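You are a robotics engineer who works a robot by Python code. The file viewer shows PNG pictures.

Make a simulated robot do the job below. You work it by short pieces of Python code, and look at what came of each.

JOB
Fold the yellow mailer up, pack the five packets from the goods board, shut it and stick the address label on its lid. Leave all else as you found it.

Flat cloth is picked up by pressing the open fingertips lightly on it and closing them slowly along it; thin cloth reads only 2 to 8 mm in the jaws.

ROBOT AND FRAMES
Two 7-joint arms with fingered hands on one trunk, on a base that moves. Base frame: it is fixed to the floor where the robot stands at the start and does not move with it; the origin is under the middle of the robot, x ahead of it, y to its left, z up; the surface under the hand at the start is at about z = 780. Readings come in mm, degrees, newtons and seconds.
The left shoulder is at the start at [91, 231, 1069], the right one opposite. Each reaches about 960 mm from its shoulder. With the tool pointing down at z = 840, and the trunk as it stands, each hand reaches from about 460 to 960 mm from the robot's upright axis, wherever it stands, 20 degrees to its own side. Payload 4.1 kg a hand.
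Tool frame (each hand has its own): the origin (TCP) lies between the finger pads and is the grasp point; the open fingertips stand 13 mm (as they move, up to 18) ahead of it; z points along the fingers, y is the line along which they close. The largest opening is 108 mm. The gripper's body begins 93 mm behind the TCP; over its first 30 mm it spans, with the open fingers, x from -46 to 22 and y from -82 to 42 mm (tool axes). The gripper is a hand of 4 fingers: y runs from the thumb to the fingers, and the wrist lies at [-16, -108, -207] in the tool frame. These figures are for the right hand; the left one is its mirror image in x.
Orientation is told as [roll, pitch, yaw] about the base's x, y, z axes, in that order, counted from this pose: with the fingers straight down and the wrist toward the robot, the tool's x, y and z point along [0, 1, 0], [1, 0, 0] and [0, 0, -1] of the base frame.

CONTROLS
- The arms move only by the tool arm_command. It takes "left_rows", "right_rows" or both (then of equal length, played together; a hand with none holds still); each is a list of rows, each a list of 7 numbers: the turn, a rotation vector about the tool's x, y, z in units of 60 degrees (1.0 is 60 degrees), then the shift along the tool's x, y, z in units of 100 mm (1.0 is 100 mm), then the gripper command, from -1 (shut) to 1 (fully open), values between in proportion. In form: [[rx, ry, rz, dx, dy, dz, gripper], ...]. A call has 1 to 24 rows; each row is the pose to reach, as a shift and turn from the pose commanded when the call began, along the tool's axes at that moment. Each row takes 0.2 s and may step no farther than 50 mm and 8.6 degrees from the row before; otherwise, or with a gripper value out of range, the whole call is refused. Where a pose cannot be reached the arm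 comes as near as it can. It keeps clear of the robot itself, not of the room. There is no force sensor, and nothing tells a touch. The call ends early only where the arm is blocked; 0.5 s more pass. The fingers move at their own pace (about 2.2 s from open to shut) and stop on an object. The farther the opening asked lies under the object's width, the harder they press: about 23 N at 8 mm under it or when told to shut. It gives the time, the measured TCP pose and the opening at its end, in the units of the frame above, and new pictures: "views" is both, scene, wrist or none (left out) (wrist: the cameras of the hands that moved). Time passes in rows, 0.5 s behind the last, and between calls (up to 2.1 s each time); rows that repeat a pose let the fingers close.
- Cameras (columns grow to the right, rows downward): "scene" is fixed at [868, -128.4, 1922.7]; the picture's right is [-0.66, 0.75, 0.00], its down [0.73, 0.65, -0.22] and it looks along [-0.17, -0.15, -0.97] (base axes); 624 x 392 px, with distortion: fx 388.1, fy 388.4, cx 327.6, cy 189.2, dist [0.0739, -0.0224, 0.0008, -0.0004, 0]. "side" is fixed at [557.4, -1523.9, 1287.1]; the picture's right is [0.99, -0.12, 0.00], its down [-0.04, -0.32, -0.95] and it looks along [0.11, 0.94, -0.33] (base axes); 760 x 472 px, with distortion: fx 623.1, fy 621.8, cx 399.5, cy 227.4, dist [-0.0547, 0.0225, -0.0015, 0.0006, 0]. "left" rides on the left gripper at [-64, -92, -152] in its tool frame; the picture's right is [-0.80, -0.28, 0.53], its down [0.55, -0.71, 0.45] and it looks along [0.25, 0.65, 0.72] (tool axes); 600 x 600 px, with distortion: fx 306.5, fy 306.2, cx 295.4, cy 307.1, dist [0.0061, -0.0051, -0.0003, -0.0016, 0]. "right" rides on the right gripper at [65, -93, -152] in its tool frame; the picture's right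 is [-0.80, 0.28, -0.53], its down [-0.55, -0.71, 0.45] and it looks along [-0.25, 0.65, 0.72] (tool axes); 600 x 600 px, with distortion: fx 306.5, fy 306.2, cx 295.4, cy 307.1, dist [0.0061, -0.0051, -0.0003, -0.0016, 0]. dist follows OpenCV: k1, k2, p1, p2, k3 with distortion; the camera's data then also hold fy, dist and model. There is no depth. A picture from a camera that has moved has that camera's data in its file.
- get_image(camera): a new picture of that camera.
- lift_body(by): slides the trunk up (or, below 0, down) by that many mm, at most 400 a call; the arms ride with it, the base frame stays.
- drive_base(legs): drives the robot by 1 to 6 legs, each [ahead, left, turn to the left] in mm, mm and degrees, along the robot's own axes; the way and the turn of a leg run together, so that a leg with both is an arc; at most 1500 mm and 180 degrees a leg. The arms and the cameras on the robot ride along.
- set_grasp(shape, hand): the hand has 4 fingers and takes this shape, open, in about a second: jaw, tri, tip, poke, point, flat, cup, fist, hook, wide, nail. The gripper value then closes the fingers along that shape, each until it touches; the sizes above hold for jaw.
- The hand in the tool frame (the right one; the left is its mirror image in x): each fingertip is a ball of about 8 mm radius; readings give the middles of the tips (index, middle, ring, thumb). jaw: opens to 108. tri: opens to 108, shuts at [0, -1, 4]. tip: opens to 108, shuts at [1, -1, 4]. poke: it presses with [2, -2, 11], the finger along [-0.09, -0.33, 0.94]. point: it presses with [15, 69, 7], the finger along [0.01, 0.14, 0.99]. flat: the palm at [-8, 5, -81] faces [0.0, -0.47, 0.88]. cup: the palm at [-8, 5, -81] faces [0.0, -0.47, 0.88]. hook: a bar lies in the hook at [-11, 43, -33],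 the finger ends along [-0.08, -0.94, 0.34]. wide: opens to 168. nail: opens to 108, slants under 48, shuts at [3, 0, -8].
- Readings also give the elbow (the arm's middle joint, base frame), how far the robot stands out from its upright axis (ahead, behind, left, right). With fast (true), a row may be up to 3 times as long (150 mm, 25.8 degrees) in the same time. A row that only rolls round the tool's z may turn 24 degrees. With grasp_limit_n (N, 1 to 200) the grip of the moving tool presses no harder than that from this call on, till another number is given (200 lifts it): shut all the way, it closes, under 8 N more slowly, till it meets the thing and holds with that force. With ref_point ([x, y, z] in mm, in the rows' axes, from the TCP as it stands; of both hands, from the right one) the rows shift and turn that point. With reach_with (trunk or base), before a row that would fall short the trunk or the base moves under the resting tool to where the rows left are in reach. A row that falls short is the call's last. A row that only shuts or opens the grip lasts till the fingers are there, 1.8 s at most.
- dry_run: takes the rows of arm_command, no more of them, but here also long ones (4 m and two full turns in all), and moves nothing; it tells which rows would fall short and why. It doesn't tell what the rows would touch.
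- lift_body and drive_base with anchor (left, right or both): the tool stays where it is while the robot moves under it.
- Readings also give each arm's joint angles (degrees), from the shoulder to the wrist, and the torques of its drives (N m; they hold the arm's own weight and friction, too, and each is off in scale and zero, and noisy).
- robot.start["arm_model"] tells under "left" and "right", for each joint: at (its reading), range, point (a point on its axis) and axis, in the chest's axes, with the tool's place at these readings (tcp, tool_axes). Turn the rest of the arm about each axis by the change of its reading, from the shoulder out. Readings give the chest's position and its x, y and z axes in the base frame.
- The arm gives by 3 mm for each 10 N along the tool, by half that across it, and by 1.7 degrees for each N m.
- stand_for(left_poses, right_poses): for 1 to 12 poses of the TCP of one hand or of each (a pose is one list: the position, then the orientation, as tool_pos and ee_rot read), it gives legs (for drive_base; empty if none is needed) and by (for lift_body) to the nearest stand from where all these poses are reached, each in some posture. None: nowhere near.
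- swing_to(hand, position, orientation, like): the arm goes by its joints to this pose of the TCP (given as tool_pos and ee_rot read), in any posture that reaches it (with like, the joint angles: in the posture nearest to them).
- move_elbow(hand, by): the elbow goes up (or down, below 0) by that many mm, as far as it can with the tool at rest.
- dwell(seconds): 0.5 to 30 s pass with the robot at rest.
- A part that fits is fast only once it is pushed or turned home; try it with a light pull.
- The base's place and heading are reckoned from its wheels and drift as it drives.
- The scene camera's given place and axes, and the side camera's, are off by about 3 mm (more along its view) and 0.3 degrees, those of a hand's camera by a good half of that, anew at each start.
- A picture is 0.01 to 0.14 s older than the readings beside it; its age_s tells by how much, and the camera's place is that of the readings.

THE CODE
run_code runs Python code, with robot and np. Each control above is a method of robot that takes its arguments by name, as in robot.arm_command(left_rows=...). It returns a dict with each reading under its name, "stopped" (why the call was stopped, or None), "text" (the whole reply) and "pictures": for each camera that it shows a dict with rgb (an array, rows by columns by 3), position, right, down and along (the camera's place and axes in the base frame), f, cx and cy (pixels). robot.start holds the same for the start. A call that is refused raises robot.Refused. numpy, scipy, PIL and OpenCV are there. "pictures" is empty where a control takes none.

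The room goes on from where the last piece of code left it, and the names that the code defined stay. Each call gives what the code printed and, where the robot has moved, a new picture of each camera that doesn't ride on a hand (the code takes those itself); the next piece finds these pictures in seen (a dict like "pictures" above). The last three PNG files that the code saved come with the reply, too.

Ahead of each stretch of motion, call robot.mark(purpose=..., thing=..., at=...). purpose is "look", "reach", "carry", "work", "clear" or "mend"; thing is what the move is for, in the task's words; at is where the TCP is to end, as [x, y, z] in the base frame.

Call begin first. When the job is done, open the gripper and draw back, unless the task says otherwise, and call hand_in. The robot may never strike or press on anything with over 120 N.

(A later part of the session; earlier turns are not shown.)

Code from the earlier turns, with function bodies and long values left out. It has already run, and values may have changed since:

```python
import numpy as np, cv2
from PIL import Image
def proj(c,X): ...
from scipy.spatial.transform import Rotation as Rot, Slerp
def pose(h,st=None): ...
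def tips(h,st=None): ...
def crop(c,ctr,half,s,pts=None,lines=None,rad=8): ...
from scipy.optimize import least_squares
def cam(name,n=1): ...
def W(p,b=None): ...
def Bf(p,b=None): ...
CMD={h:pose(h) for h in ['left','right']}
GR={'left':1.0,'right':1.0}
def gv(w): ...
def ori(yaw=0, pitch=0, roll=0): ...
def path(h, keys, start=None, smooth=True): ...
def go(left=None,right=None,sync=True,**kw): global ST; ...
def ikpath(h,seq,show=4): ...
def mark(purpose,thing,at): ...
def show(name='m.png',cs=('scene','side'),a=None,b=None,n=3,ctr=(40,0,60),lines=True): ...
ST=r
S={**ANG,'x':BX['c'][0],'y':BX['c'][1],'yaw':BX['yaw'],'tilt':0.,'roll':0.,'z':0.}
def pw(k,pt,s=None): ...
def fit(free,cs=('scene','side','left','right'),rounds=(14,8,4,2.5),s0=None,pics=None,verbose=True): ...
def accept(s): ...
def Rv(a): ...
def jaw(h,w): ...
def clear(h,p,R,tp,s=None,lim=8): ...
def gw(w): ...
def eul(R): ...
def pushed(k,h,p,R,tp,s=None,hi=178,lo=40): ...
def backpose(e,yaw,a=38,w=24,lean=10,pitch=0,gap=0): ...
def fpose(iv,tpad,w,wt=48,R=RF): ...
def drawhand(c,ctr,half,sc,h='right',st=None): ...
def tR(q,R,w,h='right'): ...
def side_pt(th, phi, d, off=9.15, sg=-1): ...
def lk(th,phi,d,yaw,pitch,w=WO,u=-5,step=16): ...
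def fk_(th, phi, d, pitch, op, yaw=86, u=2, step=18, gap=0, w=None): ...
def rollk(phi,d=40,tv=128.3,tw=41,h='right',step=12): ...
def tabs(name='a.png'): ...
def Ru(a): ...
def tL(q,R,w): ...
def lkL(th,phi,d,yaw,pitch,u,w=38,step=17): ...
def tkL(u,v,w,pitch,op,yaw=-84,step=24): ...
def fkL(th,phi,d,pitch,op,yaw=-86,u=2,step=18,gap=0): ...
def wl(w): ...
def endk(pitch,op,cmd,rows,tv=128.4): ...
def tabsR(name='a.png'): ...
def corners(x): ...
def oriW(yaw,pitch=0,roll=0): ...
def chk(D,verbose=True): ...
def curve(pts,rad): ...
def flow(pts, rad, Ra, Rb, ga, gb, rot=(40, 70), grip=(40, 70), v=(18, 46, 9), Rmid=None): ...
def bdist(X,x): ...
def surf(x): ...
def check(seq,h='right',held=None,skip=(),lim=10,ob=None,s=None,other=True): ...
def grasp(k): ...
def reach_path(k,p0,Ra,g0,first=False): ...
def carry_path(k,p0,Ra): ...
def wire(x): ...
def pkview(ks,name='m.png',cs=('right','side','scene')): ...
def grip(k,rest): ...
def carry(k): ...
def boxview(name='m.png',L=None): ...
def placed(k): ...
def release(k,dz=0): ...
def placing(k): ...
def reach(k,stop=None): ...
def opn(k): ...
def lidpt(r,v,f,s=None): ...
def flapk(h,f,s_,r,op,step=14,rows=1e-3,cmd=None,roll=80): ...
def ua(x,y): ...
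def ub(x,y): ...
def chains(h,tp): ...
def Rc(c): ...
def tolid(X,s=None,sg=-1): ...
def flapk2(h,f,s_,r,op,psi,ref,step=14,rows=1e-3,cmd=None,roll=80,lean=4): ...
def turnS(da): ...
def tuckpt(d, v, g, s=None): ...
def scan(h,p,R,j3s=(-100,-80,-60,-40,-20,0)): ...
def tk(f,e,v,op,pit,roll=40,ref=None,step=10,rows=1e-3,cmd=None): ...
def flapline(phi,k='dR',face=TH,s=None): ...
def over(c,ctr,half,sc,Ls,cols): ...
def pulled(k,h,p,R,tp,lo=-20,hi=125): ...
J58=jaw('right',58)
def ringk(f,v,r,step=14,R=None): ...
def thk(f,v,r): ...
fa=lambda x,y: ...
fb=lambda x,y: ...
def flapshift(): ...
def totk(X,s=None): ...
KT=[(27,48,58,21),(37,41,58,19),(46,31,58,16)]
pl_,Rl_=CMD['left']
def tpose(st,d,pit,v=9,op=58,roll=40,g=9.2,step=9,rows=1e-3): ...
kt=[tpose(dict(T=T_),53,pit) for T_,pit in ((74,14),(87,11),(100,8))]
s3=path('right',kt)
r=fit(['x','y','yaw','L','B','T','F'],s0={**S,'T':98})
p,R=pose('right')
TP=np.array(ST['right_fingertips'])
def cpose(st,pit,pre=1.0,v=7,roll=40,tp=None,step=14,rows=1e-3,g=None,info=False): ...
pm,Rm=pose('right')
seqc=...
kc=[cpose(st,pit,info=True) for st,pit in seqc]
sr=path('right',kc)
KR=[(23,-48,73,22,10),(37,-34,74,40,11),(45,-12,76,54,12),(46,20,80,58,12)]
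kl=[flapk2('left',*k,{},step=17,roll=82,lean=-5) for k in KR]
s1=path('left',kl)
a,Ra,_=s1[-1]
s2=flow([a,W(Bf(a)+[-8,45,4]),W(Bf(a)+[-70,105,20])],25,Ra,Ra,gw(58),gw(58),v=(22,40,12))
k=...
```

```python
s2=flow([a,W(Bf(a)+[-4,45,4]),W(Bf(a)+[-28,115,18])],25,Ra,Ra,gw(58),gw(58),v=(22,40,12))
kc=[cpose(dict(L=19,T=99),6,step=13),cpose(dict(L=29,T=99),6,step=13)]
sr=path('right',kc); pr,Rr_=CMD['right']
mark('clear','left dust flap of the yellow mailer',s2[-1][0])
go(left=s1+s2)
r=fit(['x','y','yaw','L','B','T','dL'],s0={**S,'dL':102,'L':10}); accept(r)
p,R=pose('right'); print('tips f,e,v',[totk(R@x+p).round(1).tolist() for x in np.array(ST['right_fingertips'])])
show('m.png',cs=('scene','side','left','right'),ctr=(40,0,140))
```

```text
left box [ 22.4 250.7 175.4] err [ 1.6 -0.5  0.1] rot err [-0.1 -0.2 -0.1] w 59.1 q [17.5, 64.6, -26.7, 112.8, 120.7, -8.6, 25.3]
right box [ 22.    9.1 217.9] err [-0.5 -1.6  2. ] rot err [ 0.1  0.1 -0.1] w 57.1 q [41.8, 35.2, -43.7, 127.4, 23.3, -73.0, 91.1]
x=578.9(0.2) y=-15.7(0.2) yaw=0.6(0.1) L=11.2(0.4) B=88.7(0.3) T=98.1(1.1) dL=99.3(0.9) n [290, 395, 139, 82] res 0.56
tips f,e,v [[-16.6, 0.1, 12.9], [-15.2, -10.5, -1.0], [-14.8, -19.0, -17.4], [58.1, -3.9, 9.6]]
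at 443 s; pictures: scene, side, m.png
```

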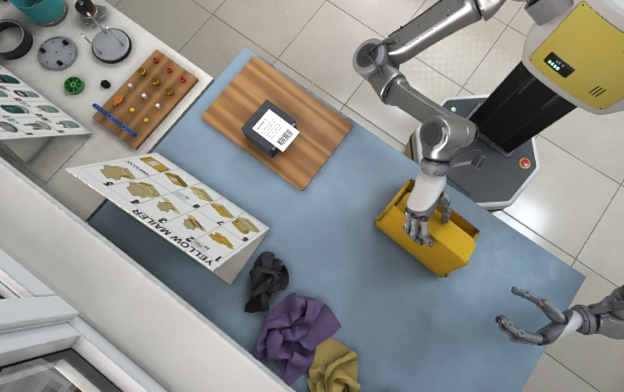

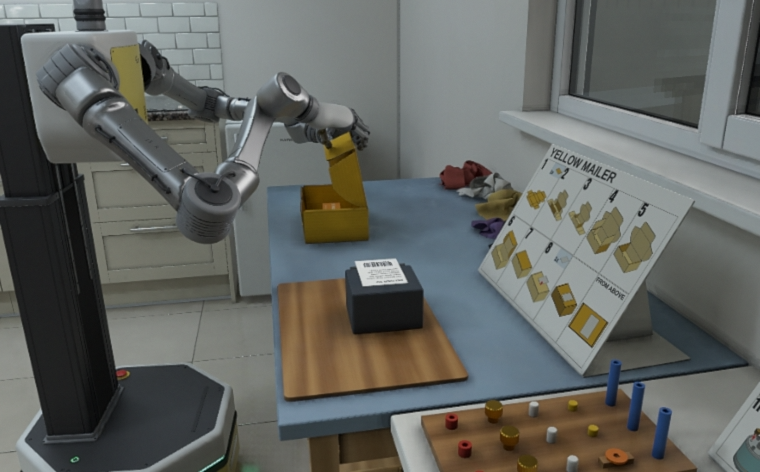

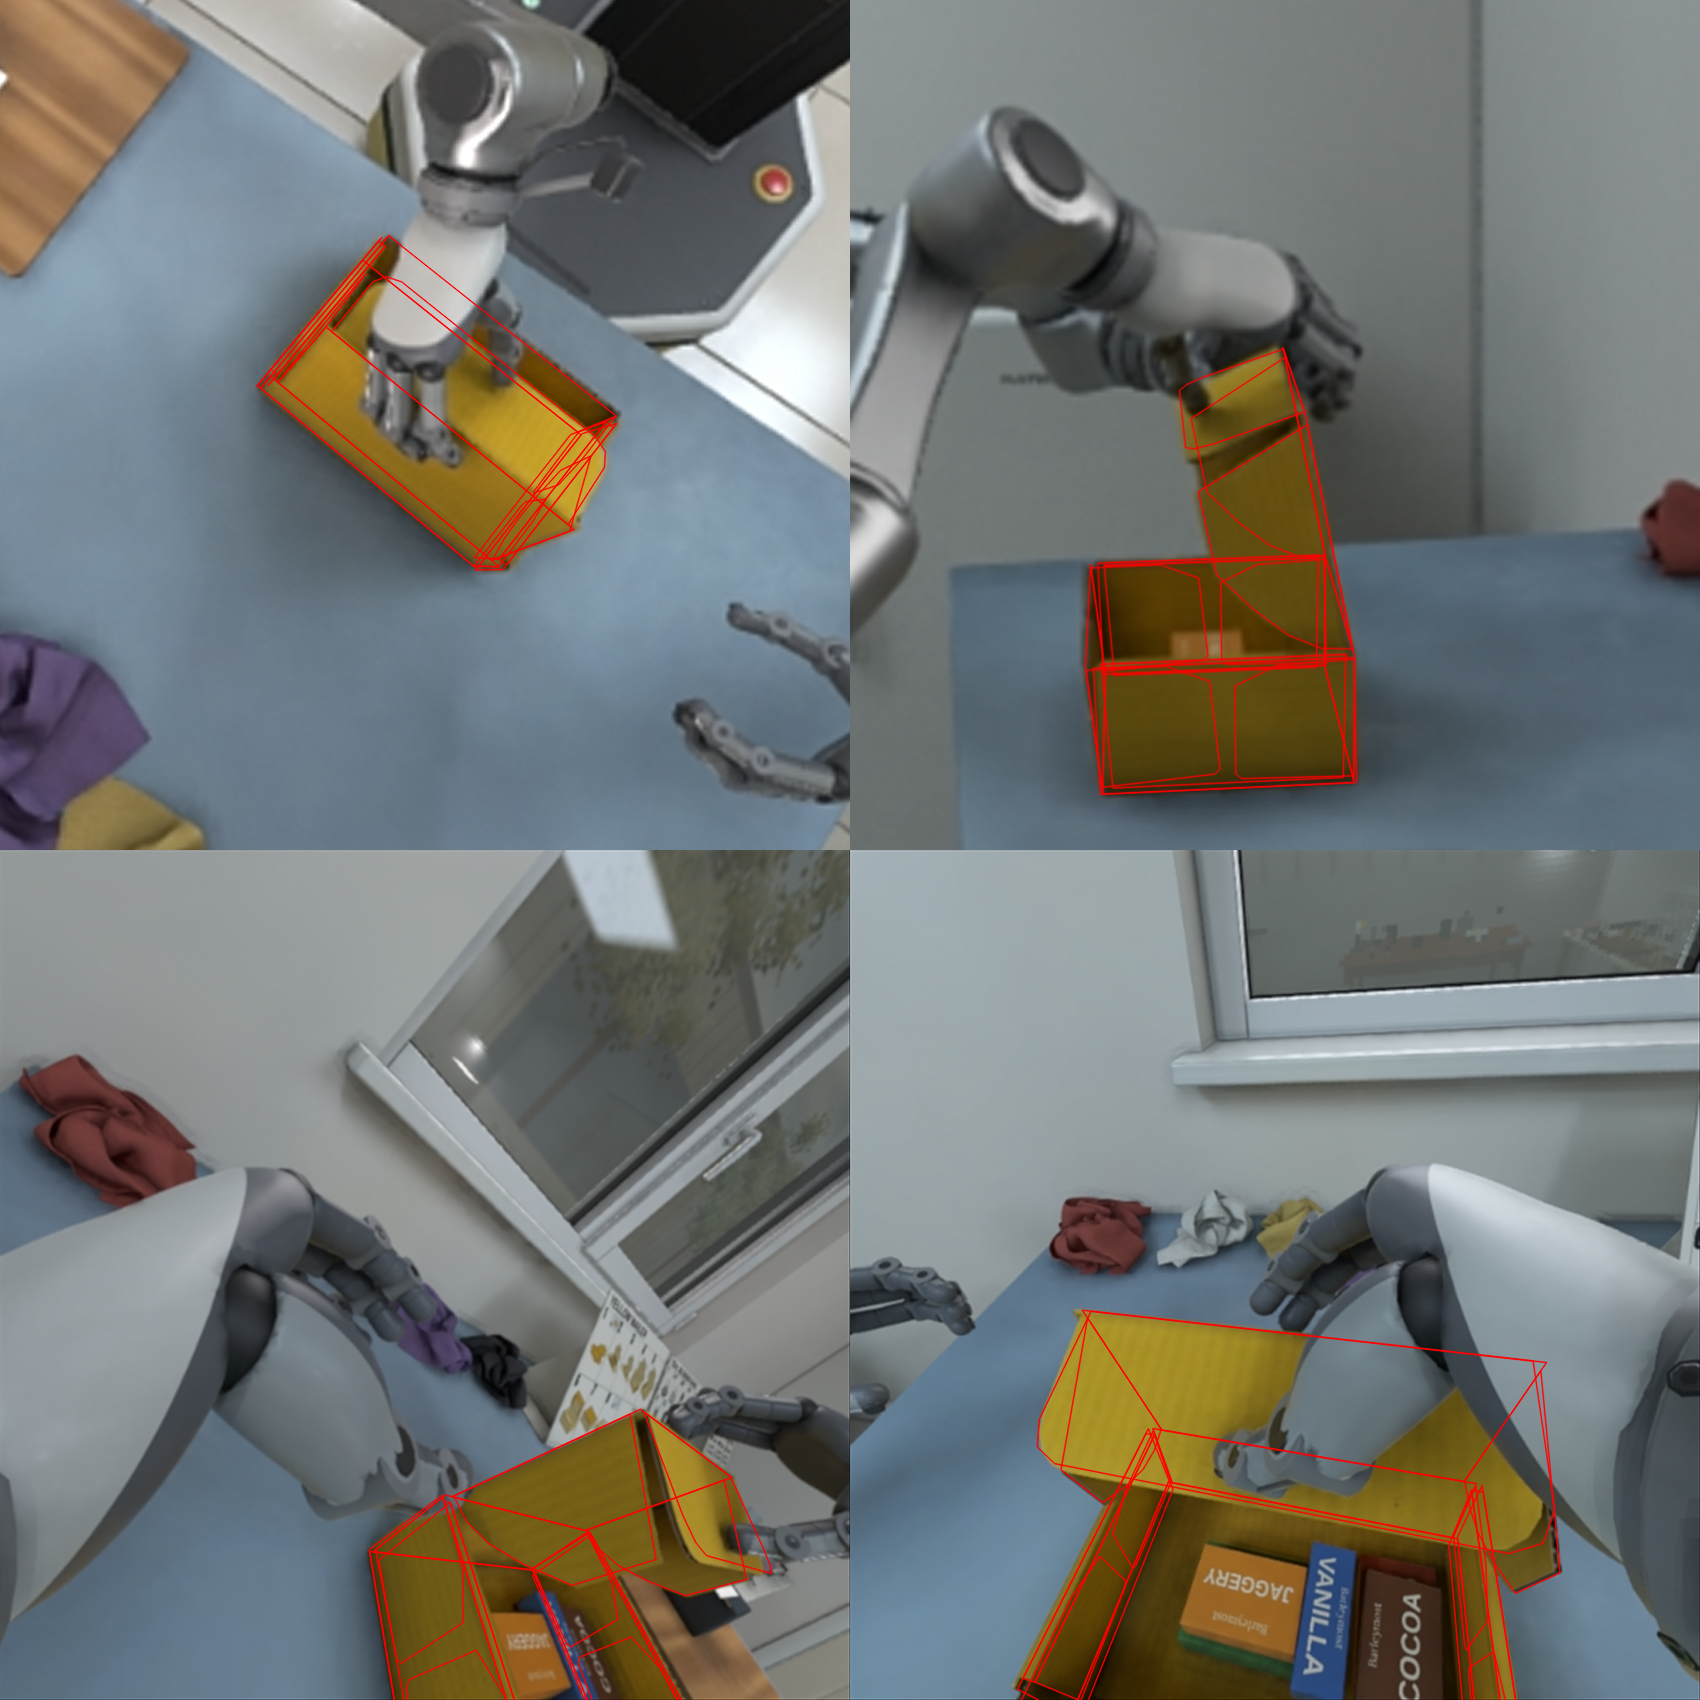

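```python
TP=np.array(ST['right_fingertips']); print(TP.round(1)); S['T']=102.5; S['dL']=102
pm,Rm=pose('right'); off=CMD['right'][0]-pm; print(off)
kc=[cpose(dict(L=21,T=102),6,step=12,v=9,info=True),cpose(dict(L=33,T=102),6,step=12,v=9,info=True)]
kc=[(k[0]+off*0.7,)+k[1:] for k in kc]
sr=path('right',kc)
mark('work','lid of the yellow mailer',sr[-1][0])
go(right=sr)
r=fit(['x','y','yaw','L','B','T'],s0={**S,'L':33}); accept(r)
p,R=pose('right'); print('tips f,e,v',[totk(R@x+p).round(1).tolist() for x in np.array(ST['right_fingertips'])])
show('m.png',cs=('scene','side','left','right'),ctr=(20,0,100))
```

```text
[[  7.6  35.7   4.3]
 [ -9.9  35.8   3.7]
 [-27.9  37.   -0.2]
 [ -3.7 -38.3   3.5]]
[ 0.63  1.51 -1.95]
{'L': 21, 'T': 102} 6 [[-12.0, -16.0, 18.0], [-9.0, -26.0, 4.0], [-8.0, -35.0, -12.0], [62.0, -5.0, 9.0]] thumb [-30.   9. 190.] tucktip [-34.3   0.  177.3]
{'L': 33, 'T': 102} 6 [[-15.0, -29.0, 18.0], [-11.0, -39.0, 4.0], [-8.0, -47.0, -12.0], [54.0, -3.0, 9.0]] thumb [-45.   9. 171.] tucktip [-52.3  -0.  152.3]
left box [ 51.9 247.9 175.8] err [ 1.7 -0.5  0.5] rot err [-0.3 -0.1 -0.1] w 58.7 q [17.5, 64.4, -26.5, 112.7, 120.8, -8.8, 25.2]
right box [ -8.4  10.2 181. ] err [-1.7 -0.4  2.4] rot err [-0.2 -0.2 -0.1] w 59.9 q [36.6, 36.3, -45.6, 130.9, 23.2, -70.1, 88.6]
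x=578.7(0.1) y=-14.9(0.2) yaw=1.2(0.1) L=26.3(0.3) B=91.1(0.2) T=101.9(0.5) n [305, 361, 131, 139] res 0.63
tips f,e,v [[-9.3, -28.5, 17.7], [-5.3, -39.5, 4.0], [-5.2, -47.6, -11.4], [63.1, -7.3, 8.0]]
at 445 s; pictures: scene, side, m.png
```

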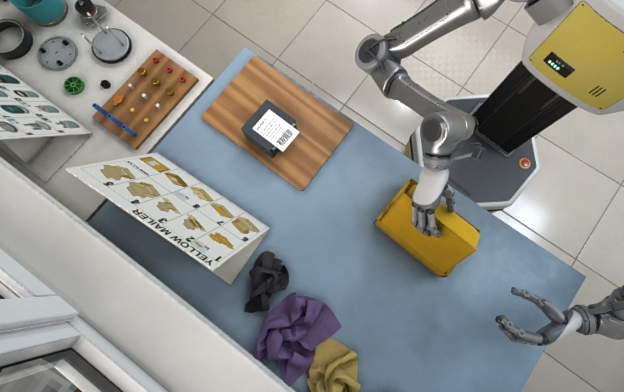

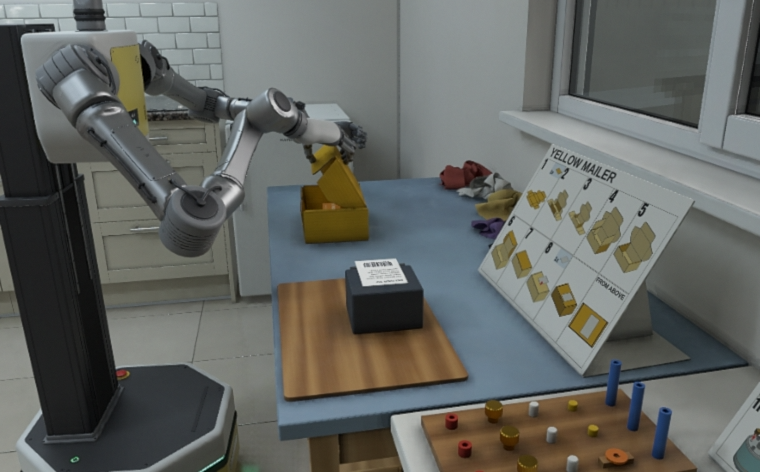

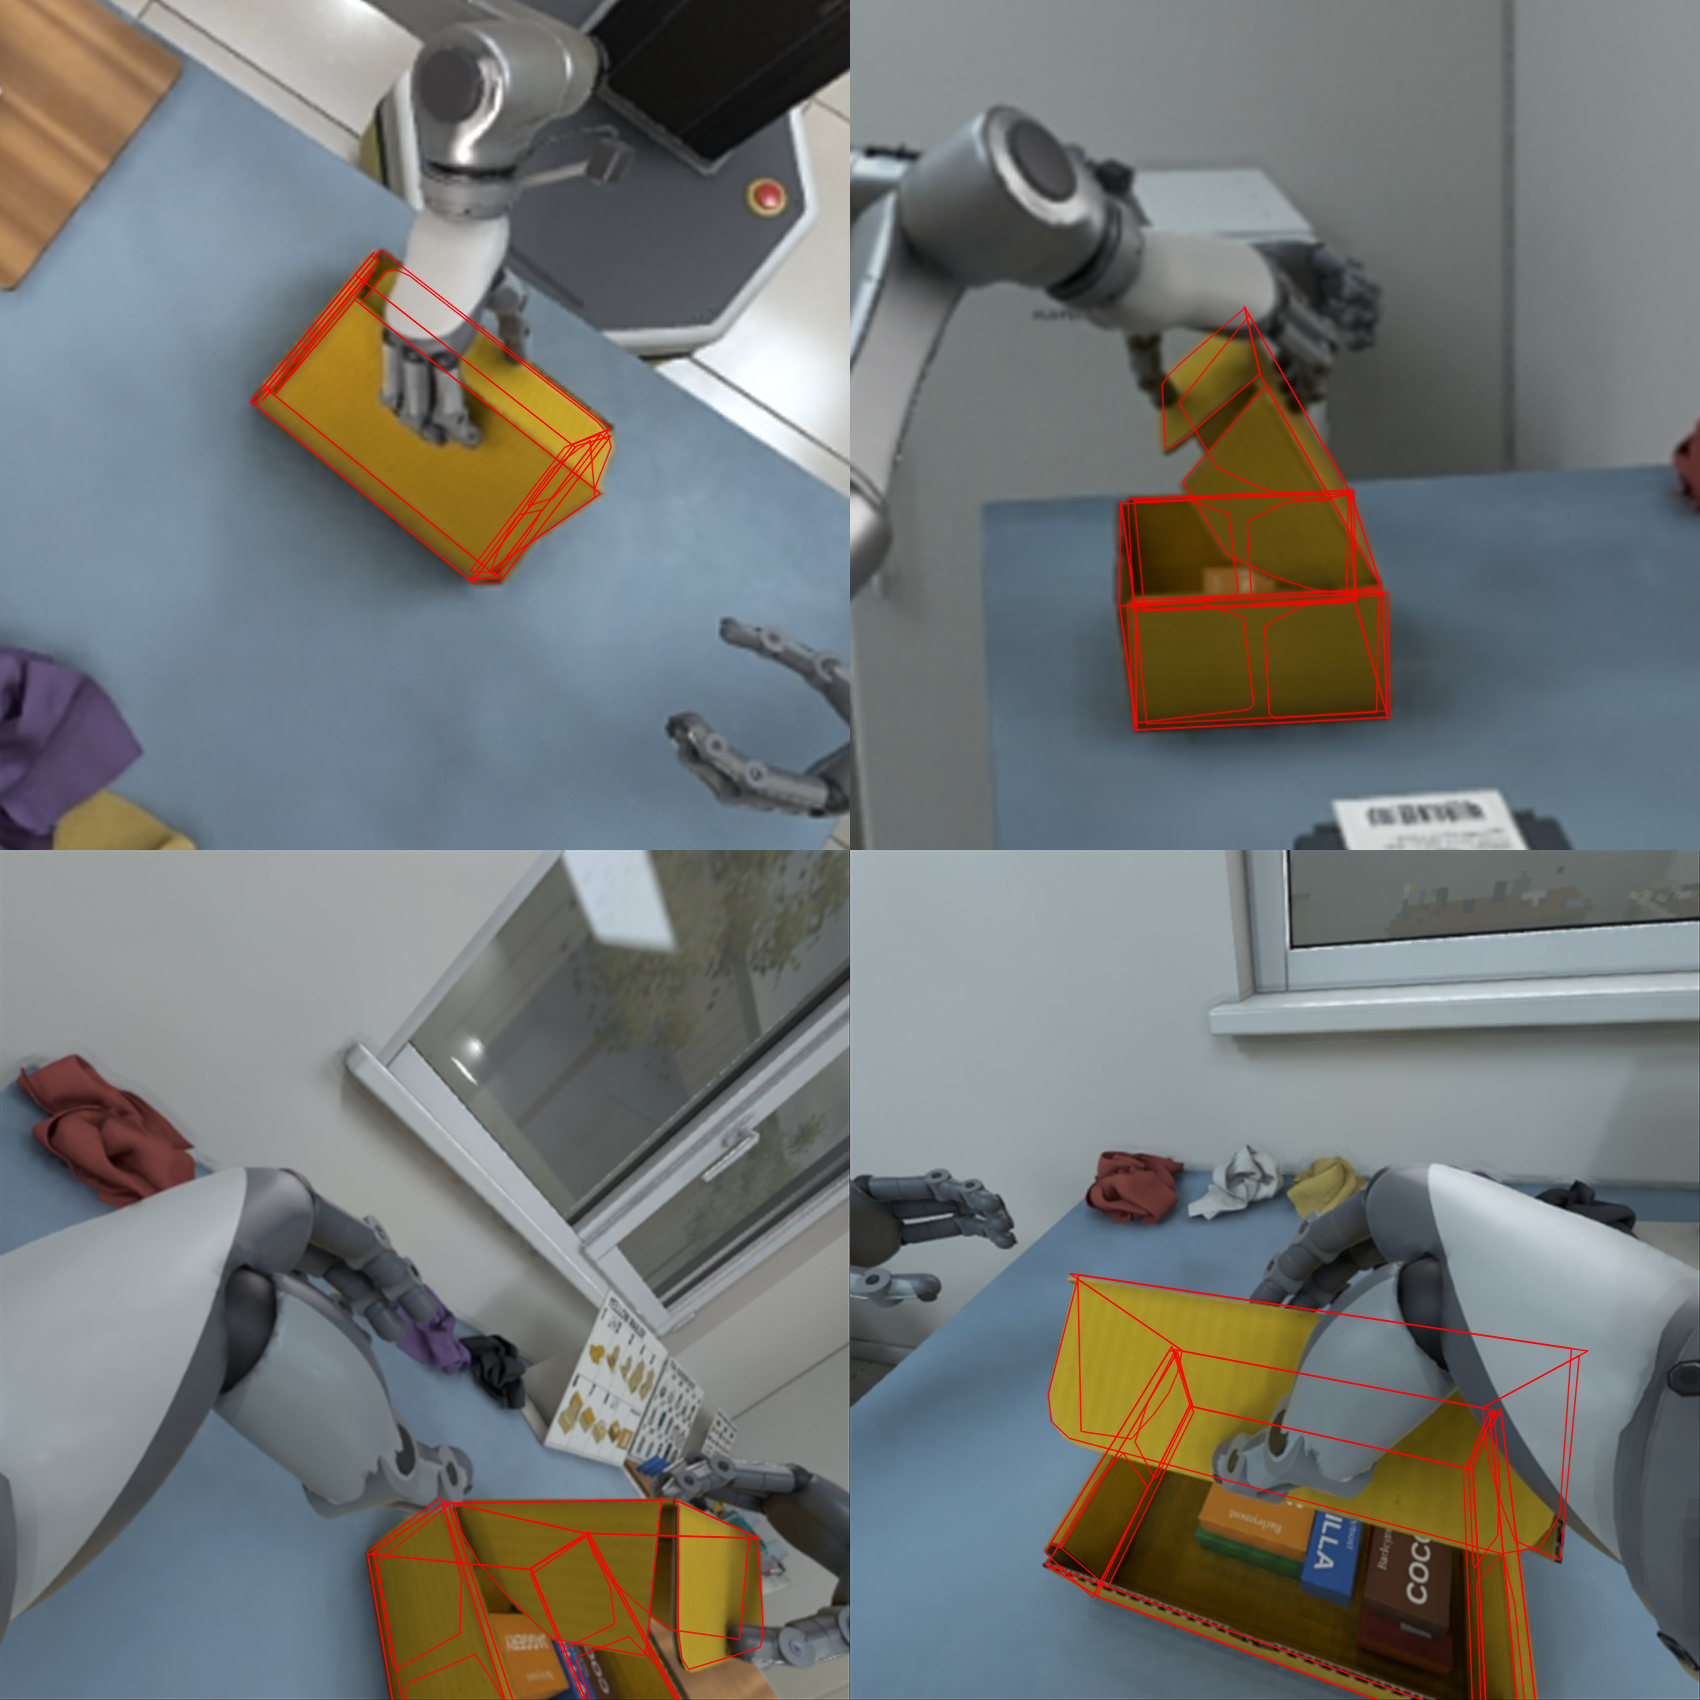

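```python
print(np.round(ST['right_fingertips'],1))
cd_=cam('side',10); cs_=cam('scene',8); cr_=cam('right',4); cl_=cam('left',4)
ims=[crop(cd_,proj(cd_,W((30,-110,100))),(40,40),10)[0],crop(cs_,proj(cs_,W((30,-110,90))),(25,25),16)[0],crop(cr_,(460,490),(100,100),4)[0],crop(cl_,(400,510),(100,100),4)[0]]
Image.fromarray(np.vstack([np.hstack(ims[:2]),np.hstack(ims[2:])])).save('m.png')
```

```text
[[  7.6  35.7   4.3]
 [-10.4  36.2   4.6]
 [-27.1  39.2   0.6]
 [ -4.6 -39.3   2.6]]
at 445 s; pictures: m.png
```

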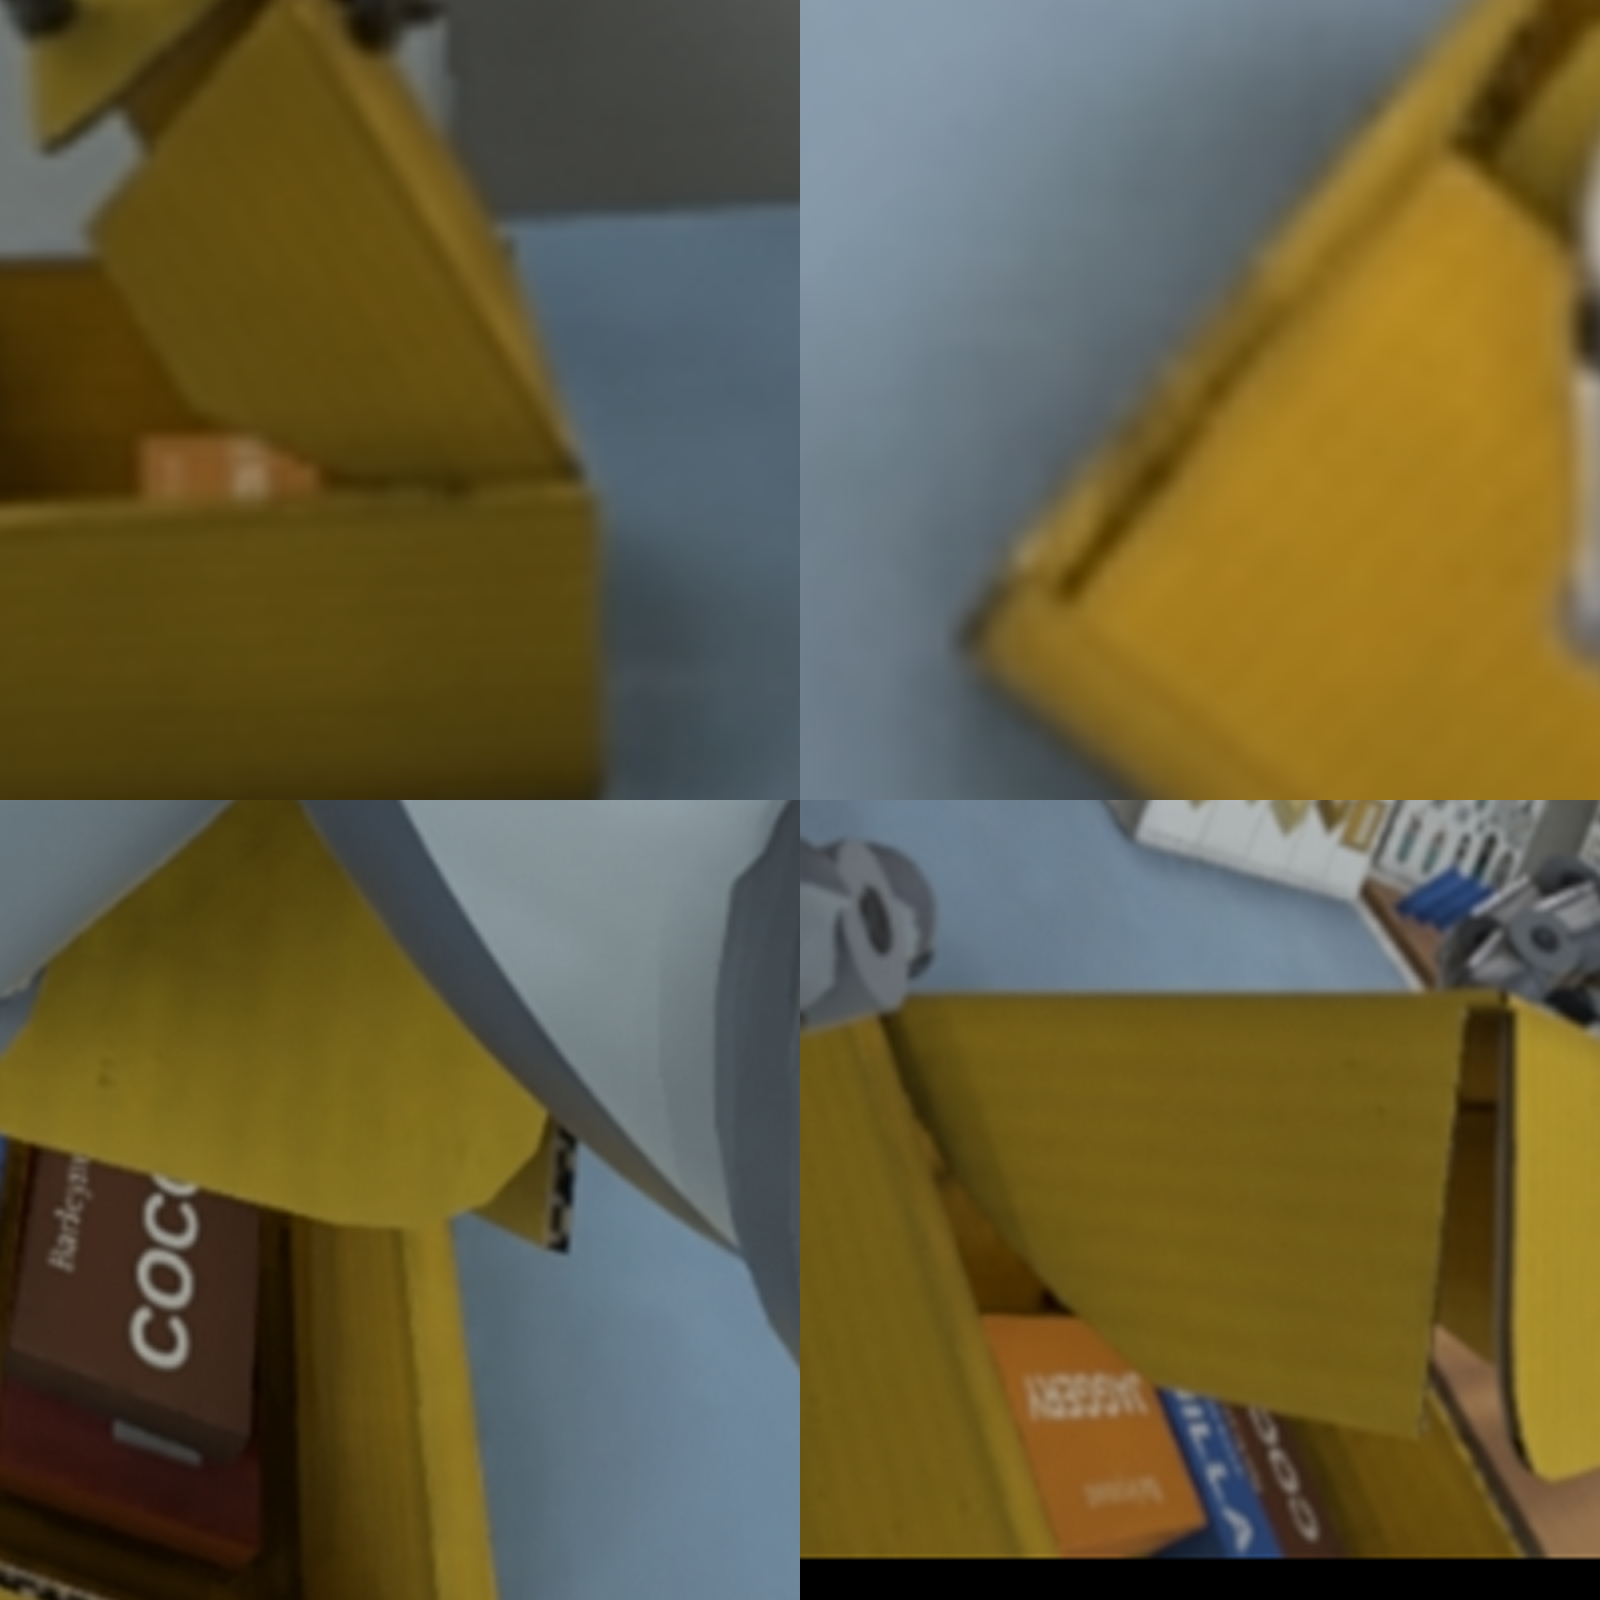

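```python
TP=np.array(ST['right_fingertips'])
pm,Rm=pose('right'); off=CMD['right'][0]-pm; print(off)
k=cpose(dict(T=104),6,pre=4,v=8,info=True); print('self-check',Bf(k[0])-Bf(pm))
kc=[cpose(dict(L=35,T=103.5),9,pre=4,step=11,v=8,info=True),cpose(dict(L=45,T=103.5),15,pre=4,step=11,v=8,info=True)]
kc=[(k[0]+off,)+k[1:] for k in kc]
sr=path('right',kc)
mark('work','lid of the yellow mailer',sr[-1][0])
go(right=sr)
r=fit(['x','y','yaw','L','B','T','F'],s0={**S,'L':44}); accept(r)
p,R=pose('right'); print('tips f,e,v',[totk(R@x+p).round(1).tolist() for x in np.array(ST['right_fingertips'])]); print(np.round(ST['right_fingertips'],1))
show('m.png',cs=('scene','side','left','right'),ctr=(0,0,80))
```

```text
[ 1.73  0.46 -2.41]
{'T': 104} 6 [[-9.0, -29.0, 18.0], [-5.0, -40.0, 5.0], [-5.0, -48.0, -11.0], [63.0, -7.0, 8.0]] thumb [-47.   8. 172.] tucktip [-48.   -0.  159.8]
self-check [-0.05  0.39 -0.12]
{'L': 35, 'T': 103.5} 9 [[-11.0, -34.0, 18.0], [-6.0, -45.0, 5.0], [-5.0, -53.0, -11.0], [59.0, -6.0, 8.0]] thumb [-57.   8. 157.] tucktip [-59.3  -0.  141.1]
{'L': 45, 'T': 103.5} 15 [[-12.0, -38.0, 18.0], [-7.0, -48.0, 5.0], [-5.0, -56.0, -11.0], [55.0, -5.0, 8.0]] thumb [-66.   8. 136.] tucktip [-68.   -0.  117.3]
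left box [ 54.3 246.7 175.9] err [ 1.5 -0.5  0.6] rot err [-0.3 -0.1 -0.1] w 58.7 q [17.5, 64.4, -26.5, 112.6, 120.8, -8.9, 25.2]
right box [-28.4   8.3 152.1] err [-0.4 -2.   3.4] rot err [-0.3 -0.3  0.2] w 57.8 q [27.8, 35.3, -49.2, 131.9, 7.4, -61.8, 85.4]
x=579.6(0.2) y=-14.0(0.2) yaw=1.3(0.1) L=45.6(0.3) B=91.5(0.2) T=102.1(0.3) F=84.2(0.3) n [320, 329, 131, 142] res 0.61
tips f,e,v [[-15.6, -38.1, 16.2], [-9.9, -48.3, 2.6], [-5.4, -55.9, -12.9], [50.1, -5.6, 5.8]]
[[  7.6  35.7   4.3]
 [-10.4  36.2   4.6]
 [-27.9  36.3   1.5]
 [ -4.7 -37.3   3.2]]
at 446 s; pictures: scene, side, m.png
```

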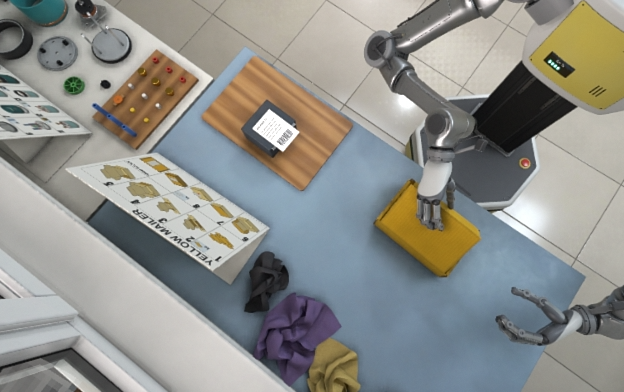

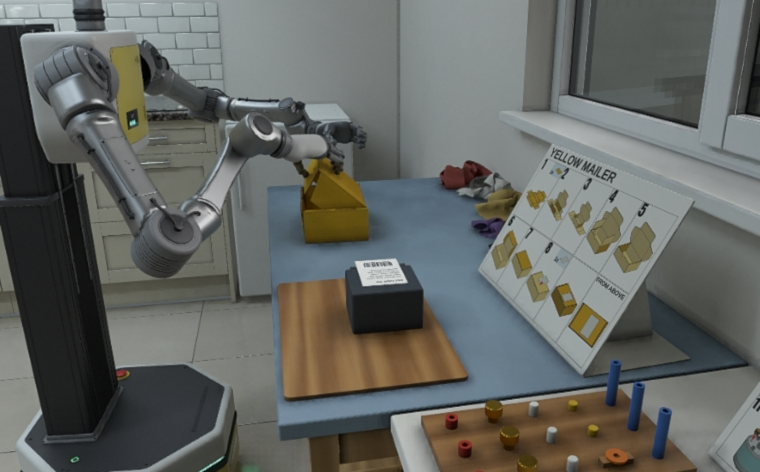

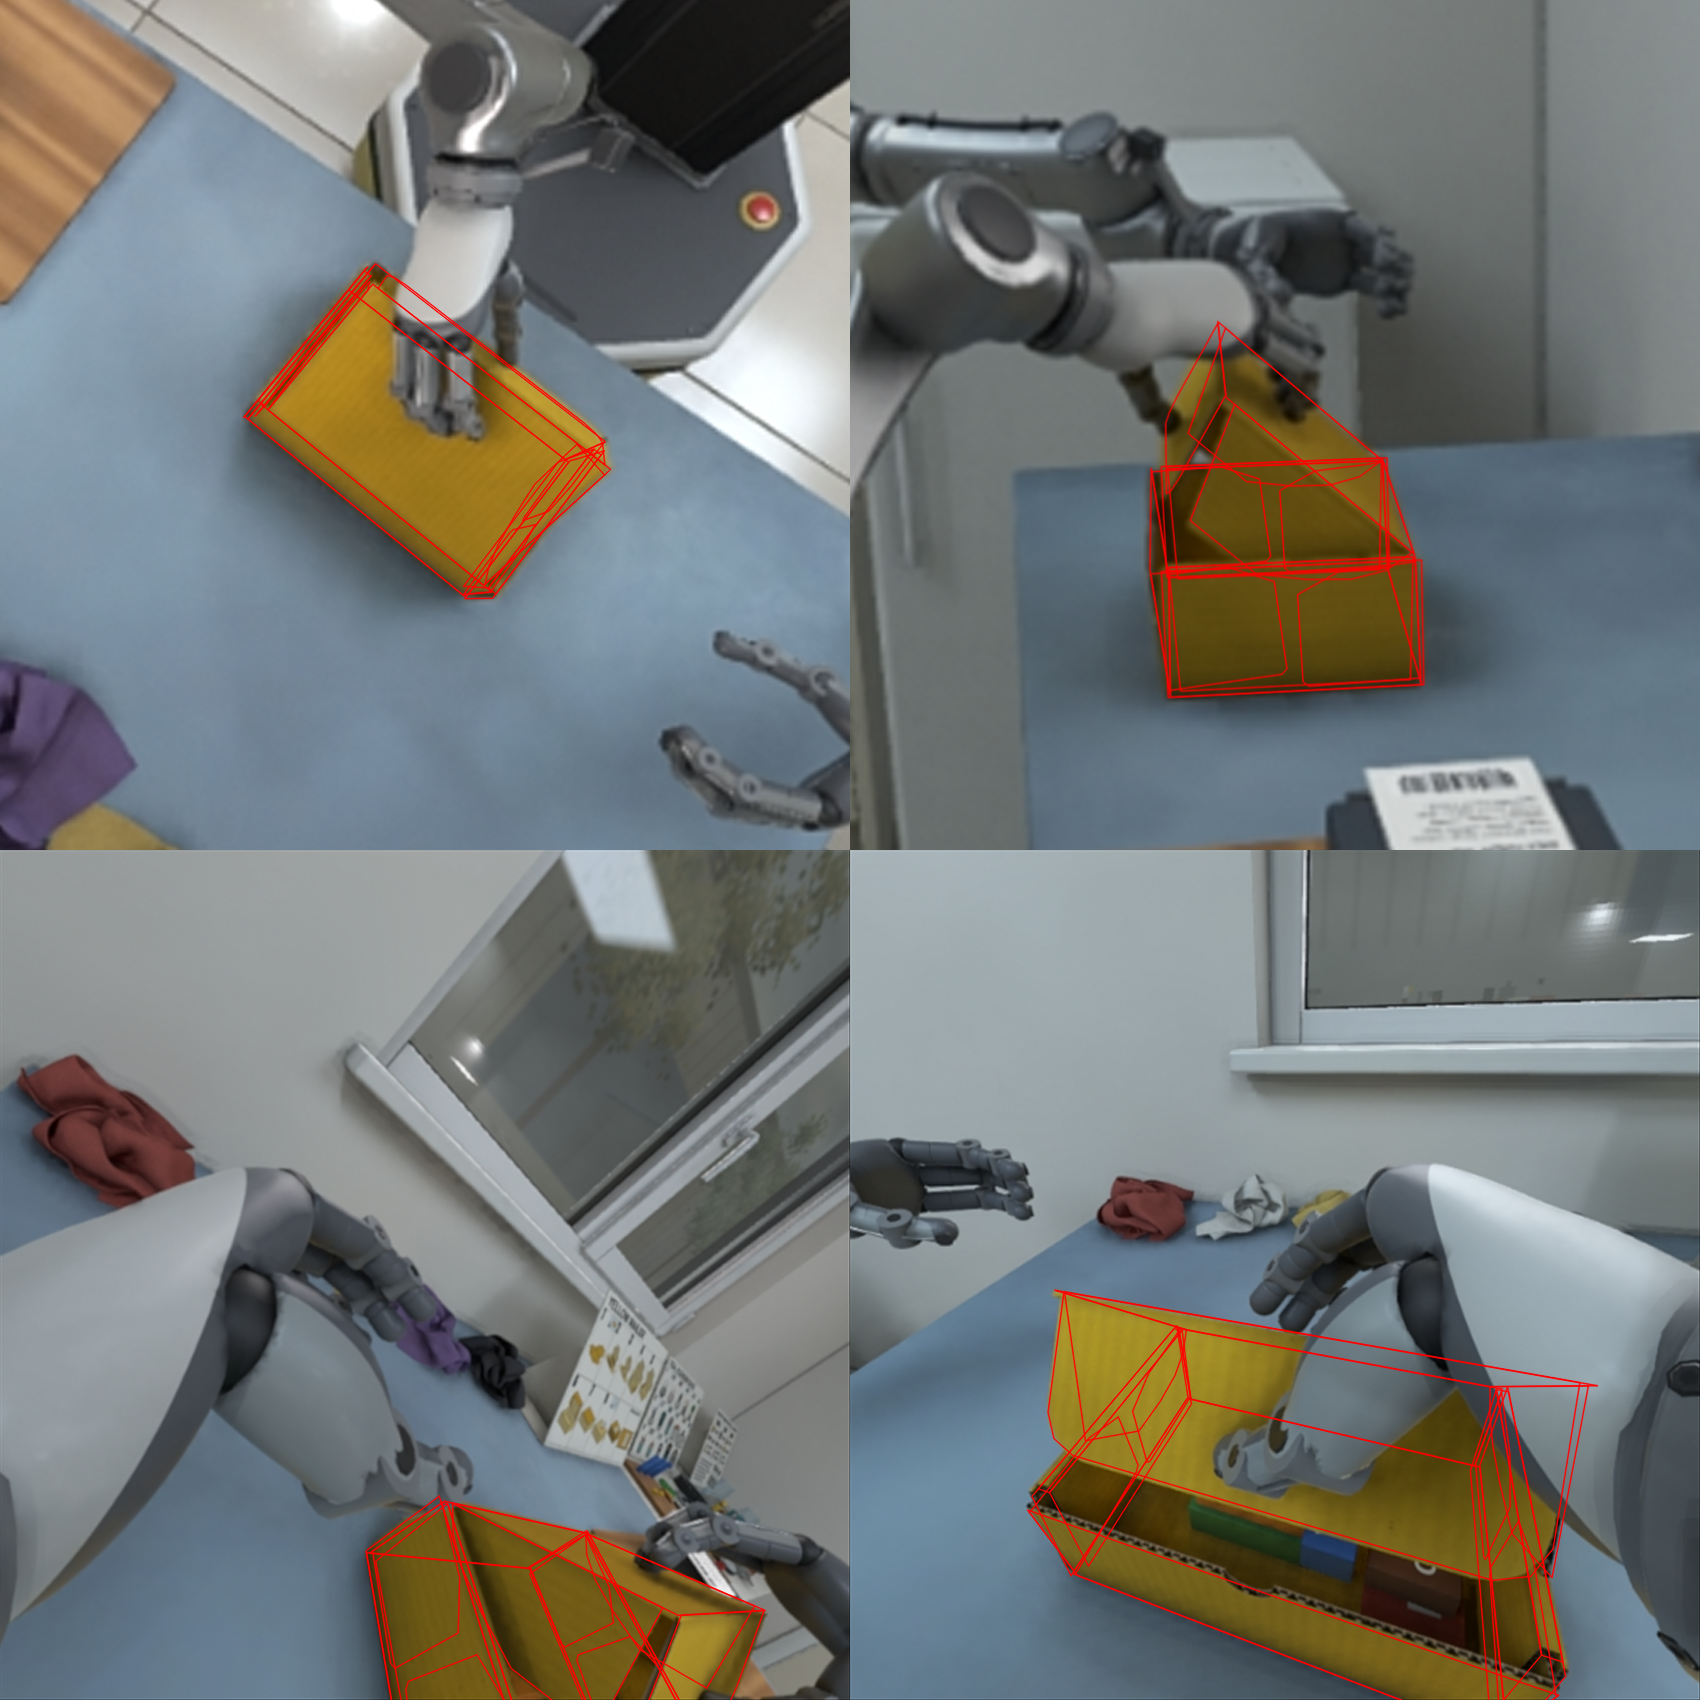

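```python
def aboutlid(a,pose_=None):
    p_,R_=pose_ or CMD['right']; h_=lidpt(0,0,0); ax_=lidpt(0,1,0)-h_; Q=Rot.from_rotvec(-ax_*np.radians(a)).as_matrix(); return (h_+Q@(p_-h_),Q@R_)
for L_ in (52,56,58,60,62,65,68): 
    pp,RR=aboutlid(L_-S['L'],pose('right')); print(L_,Bf(tuckpt(72,0,0,{**S,'L':L_})).round(1),'thumb',Bf(RR@np.array(ST['right_fingertips'])[3]+pp).round(1))
print('front wall top',Bf(pw('F',(-152,0))).round(1))
kc=[aboutlid(a)+(None,9) for a in (4,8,12)]
sr=path('right',kc)
mark('work','lid of the yellow mailer',sr[-1][0])
go(right=sr)
r=fit(['x','y','yaw','L','B','T','F'],s0={**S,'L':S['L']+12}); accept(r)
p,R=pose('right'); print('tips f,e,v',[totk(R@x+p).round(1).tolist() for x in np.array(ST['right_fingertips'])]); print(np.round(ST['right_fingertips'],1))
print('tuck tip',Bf(tuckpt(72,0,0)).round(1),'front wall top',Bf(pw('F',(-152,0))).round(1),'thumb',Bf(tips('right')[3]).round(1))
show('m.png',cs=('scene','side','left','right'),ctr=(0,0,80))
```

```text
52 [-74.   -0.   99.5] thumb [-69.5   5.8 121.4]
56 [-75.   -0.   89.3] thumb [-72.1   5.8 111.5]
58 [-75.3  -0.   84.1] thumb [-73.2   5.8 106.4]
60 [-75.4   0.   79. ] thumb [-74.    5.8 101.3]
62 [-75.3   0.   73.9] thumb [-74.7   5.8  96.2]
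65 [-74.8   0.   66.2] thumb [-75.4   5.8  88.5]
68 [-73.9  -0.   58.5] thumb [-75.7   5.8  80.8]
front wall top [-81.8  -0.   78.8]
left box [ 54.  245.9 175.8] err [ 1.8 -0.4  0.5] rot err [-0.3 -0.1 -0.1] w 58.7 q [17.5, 64.3, -26.5, 112.5, 120.8, -8.9, 25.2]
right box [-43.6   9.7 128.2] err [-2.4  0.2  2. ] rot err [-0.4 -0.2 -0.2] w 57.1 q [18.1, 32.7, -50.9, 128.6, -11.5, -49.3, 83.1]
x=579.1(0.2) y=-13.8(0.2) yaw=1.2(0.1) L=58.7(0.3) B=91.2(0.2) T=98.7(0.3) F=84.3(0.2) n [346, 324, 109, 146] res 0.58
tips f,e,v [[-15.3, -38.0, 18.0], [-9.4, -48.1, 4.3], [-5.9, -55.5, -11.8], [48.6, -4.7, 8.3]]
[[  7.6  35.7   4.3]
 [-10.4  36.2   4.6]
 [-28.   37.2   0.6]
 [ -4.  -36.1   3.1]]
tuck tip [-78.8   0.   84.7] front wall top [-81.7   0.   78.8] thumb [-72.9   8.3 107.3]
at 447 s; pictures: scene, side, m.png
```

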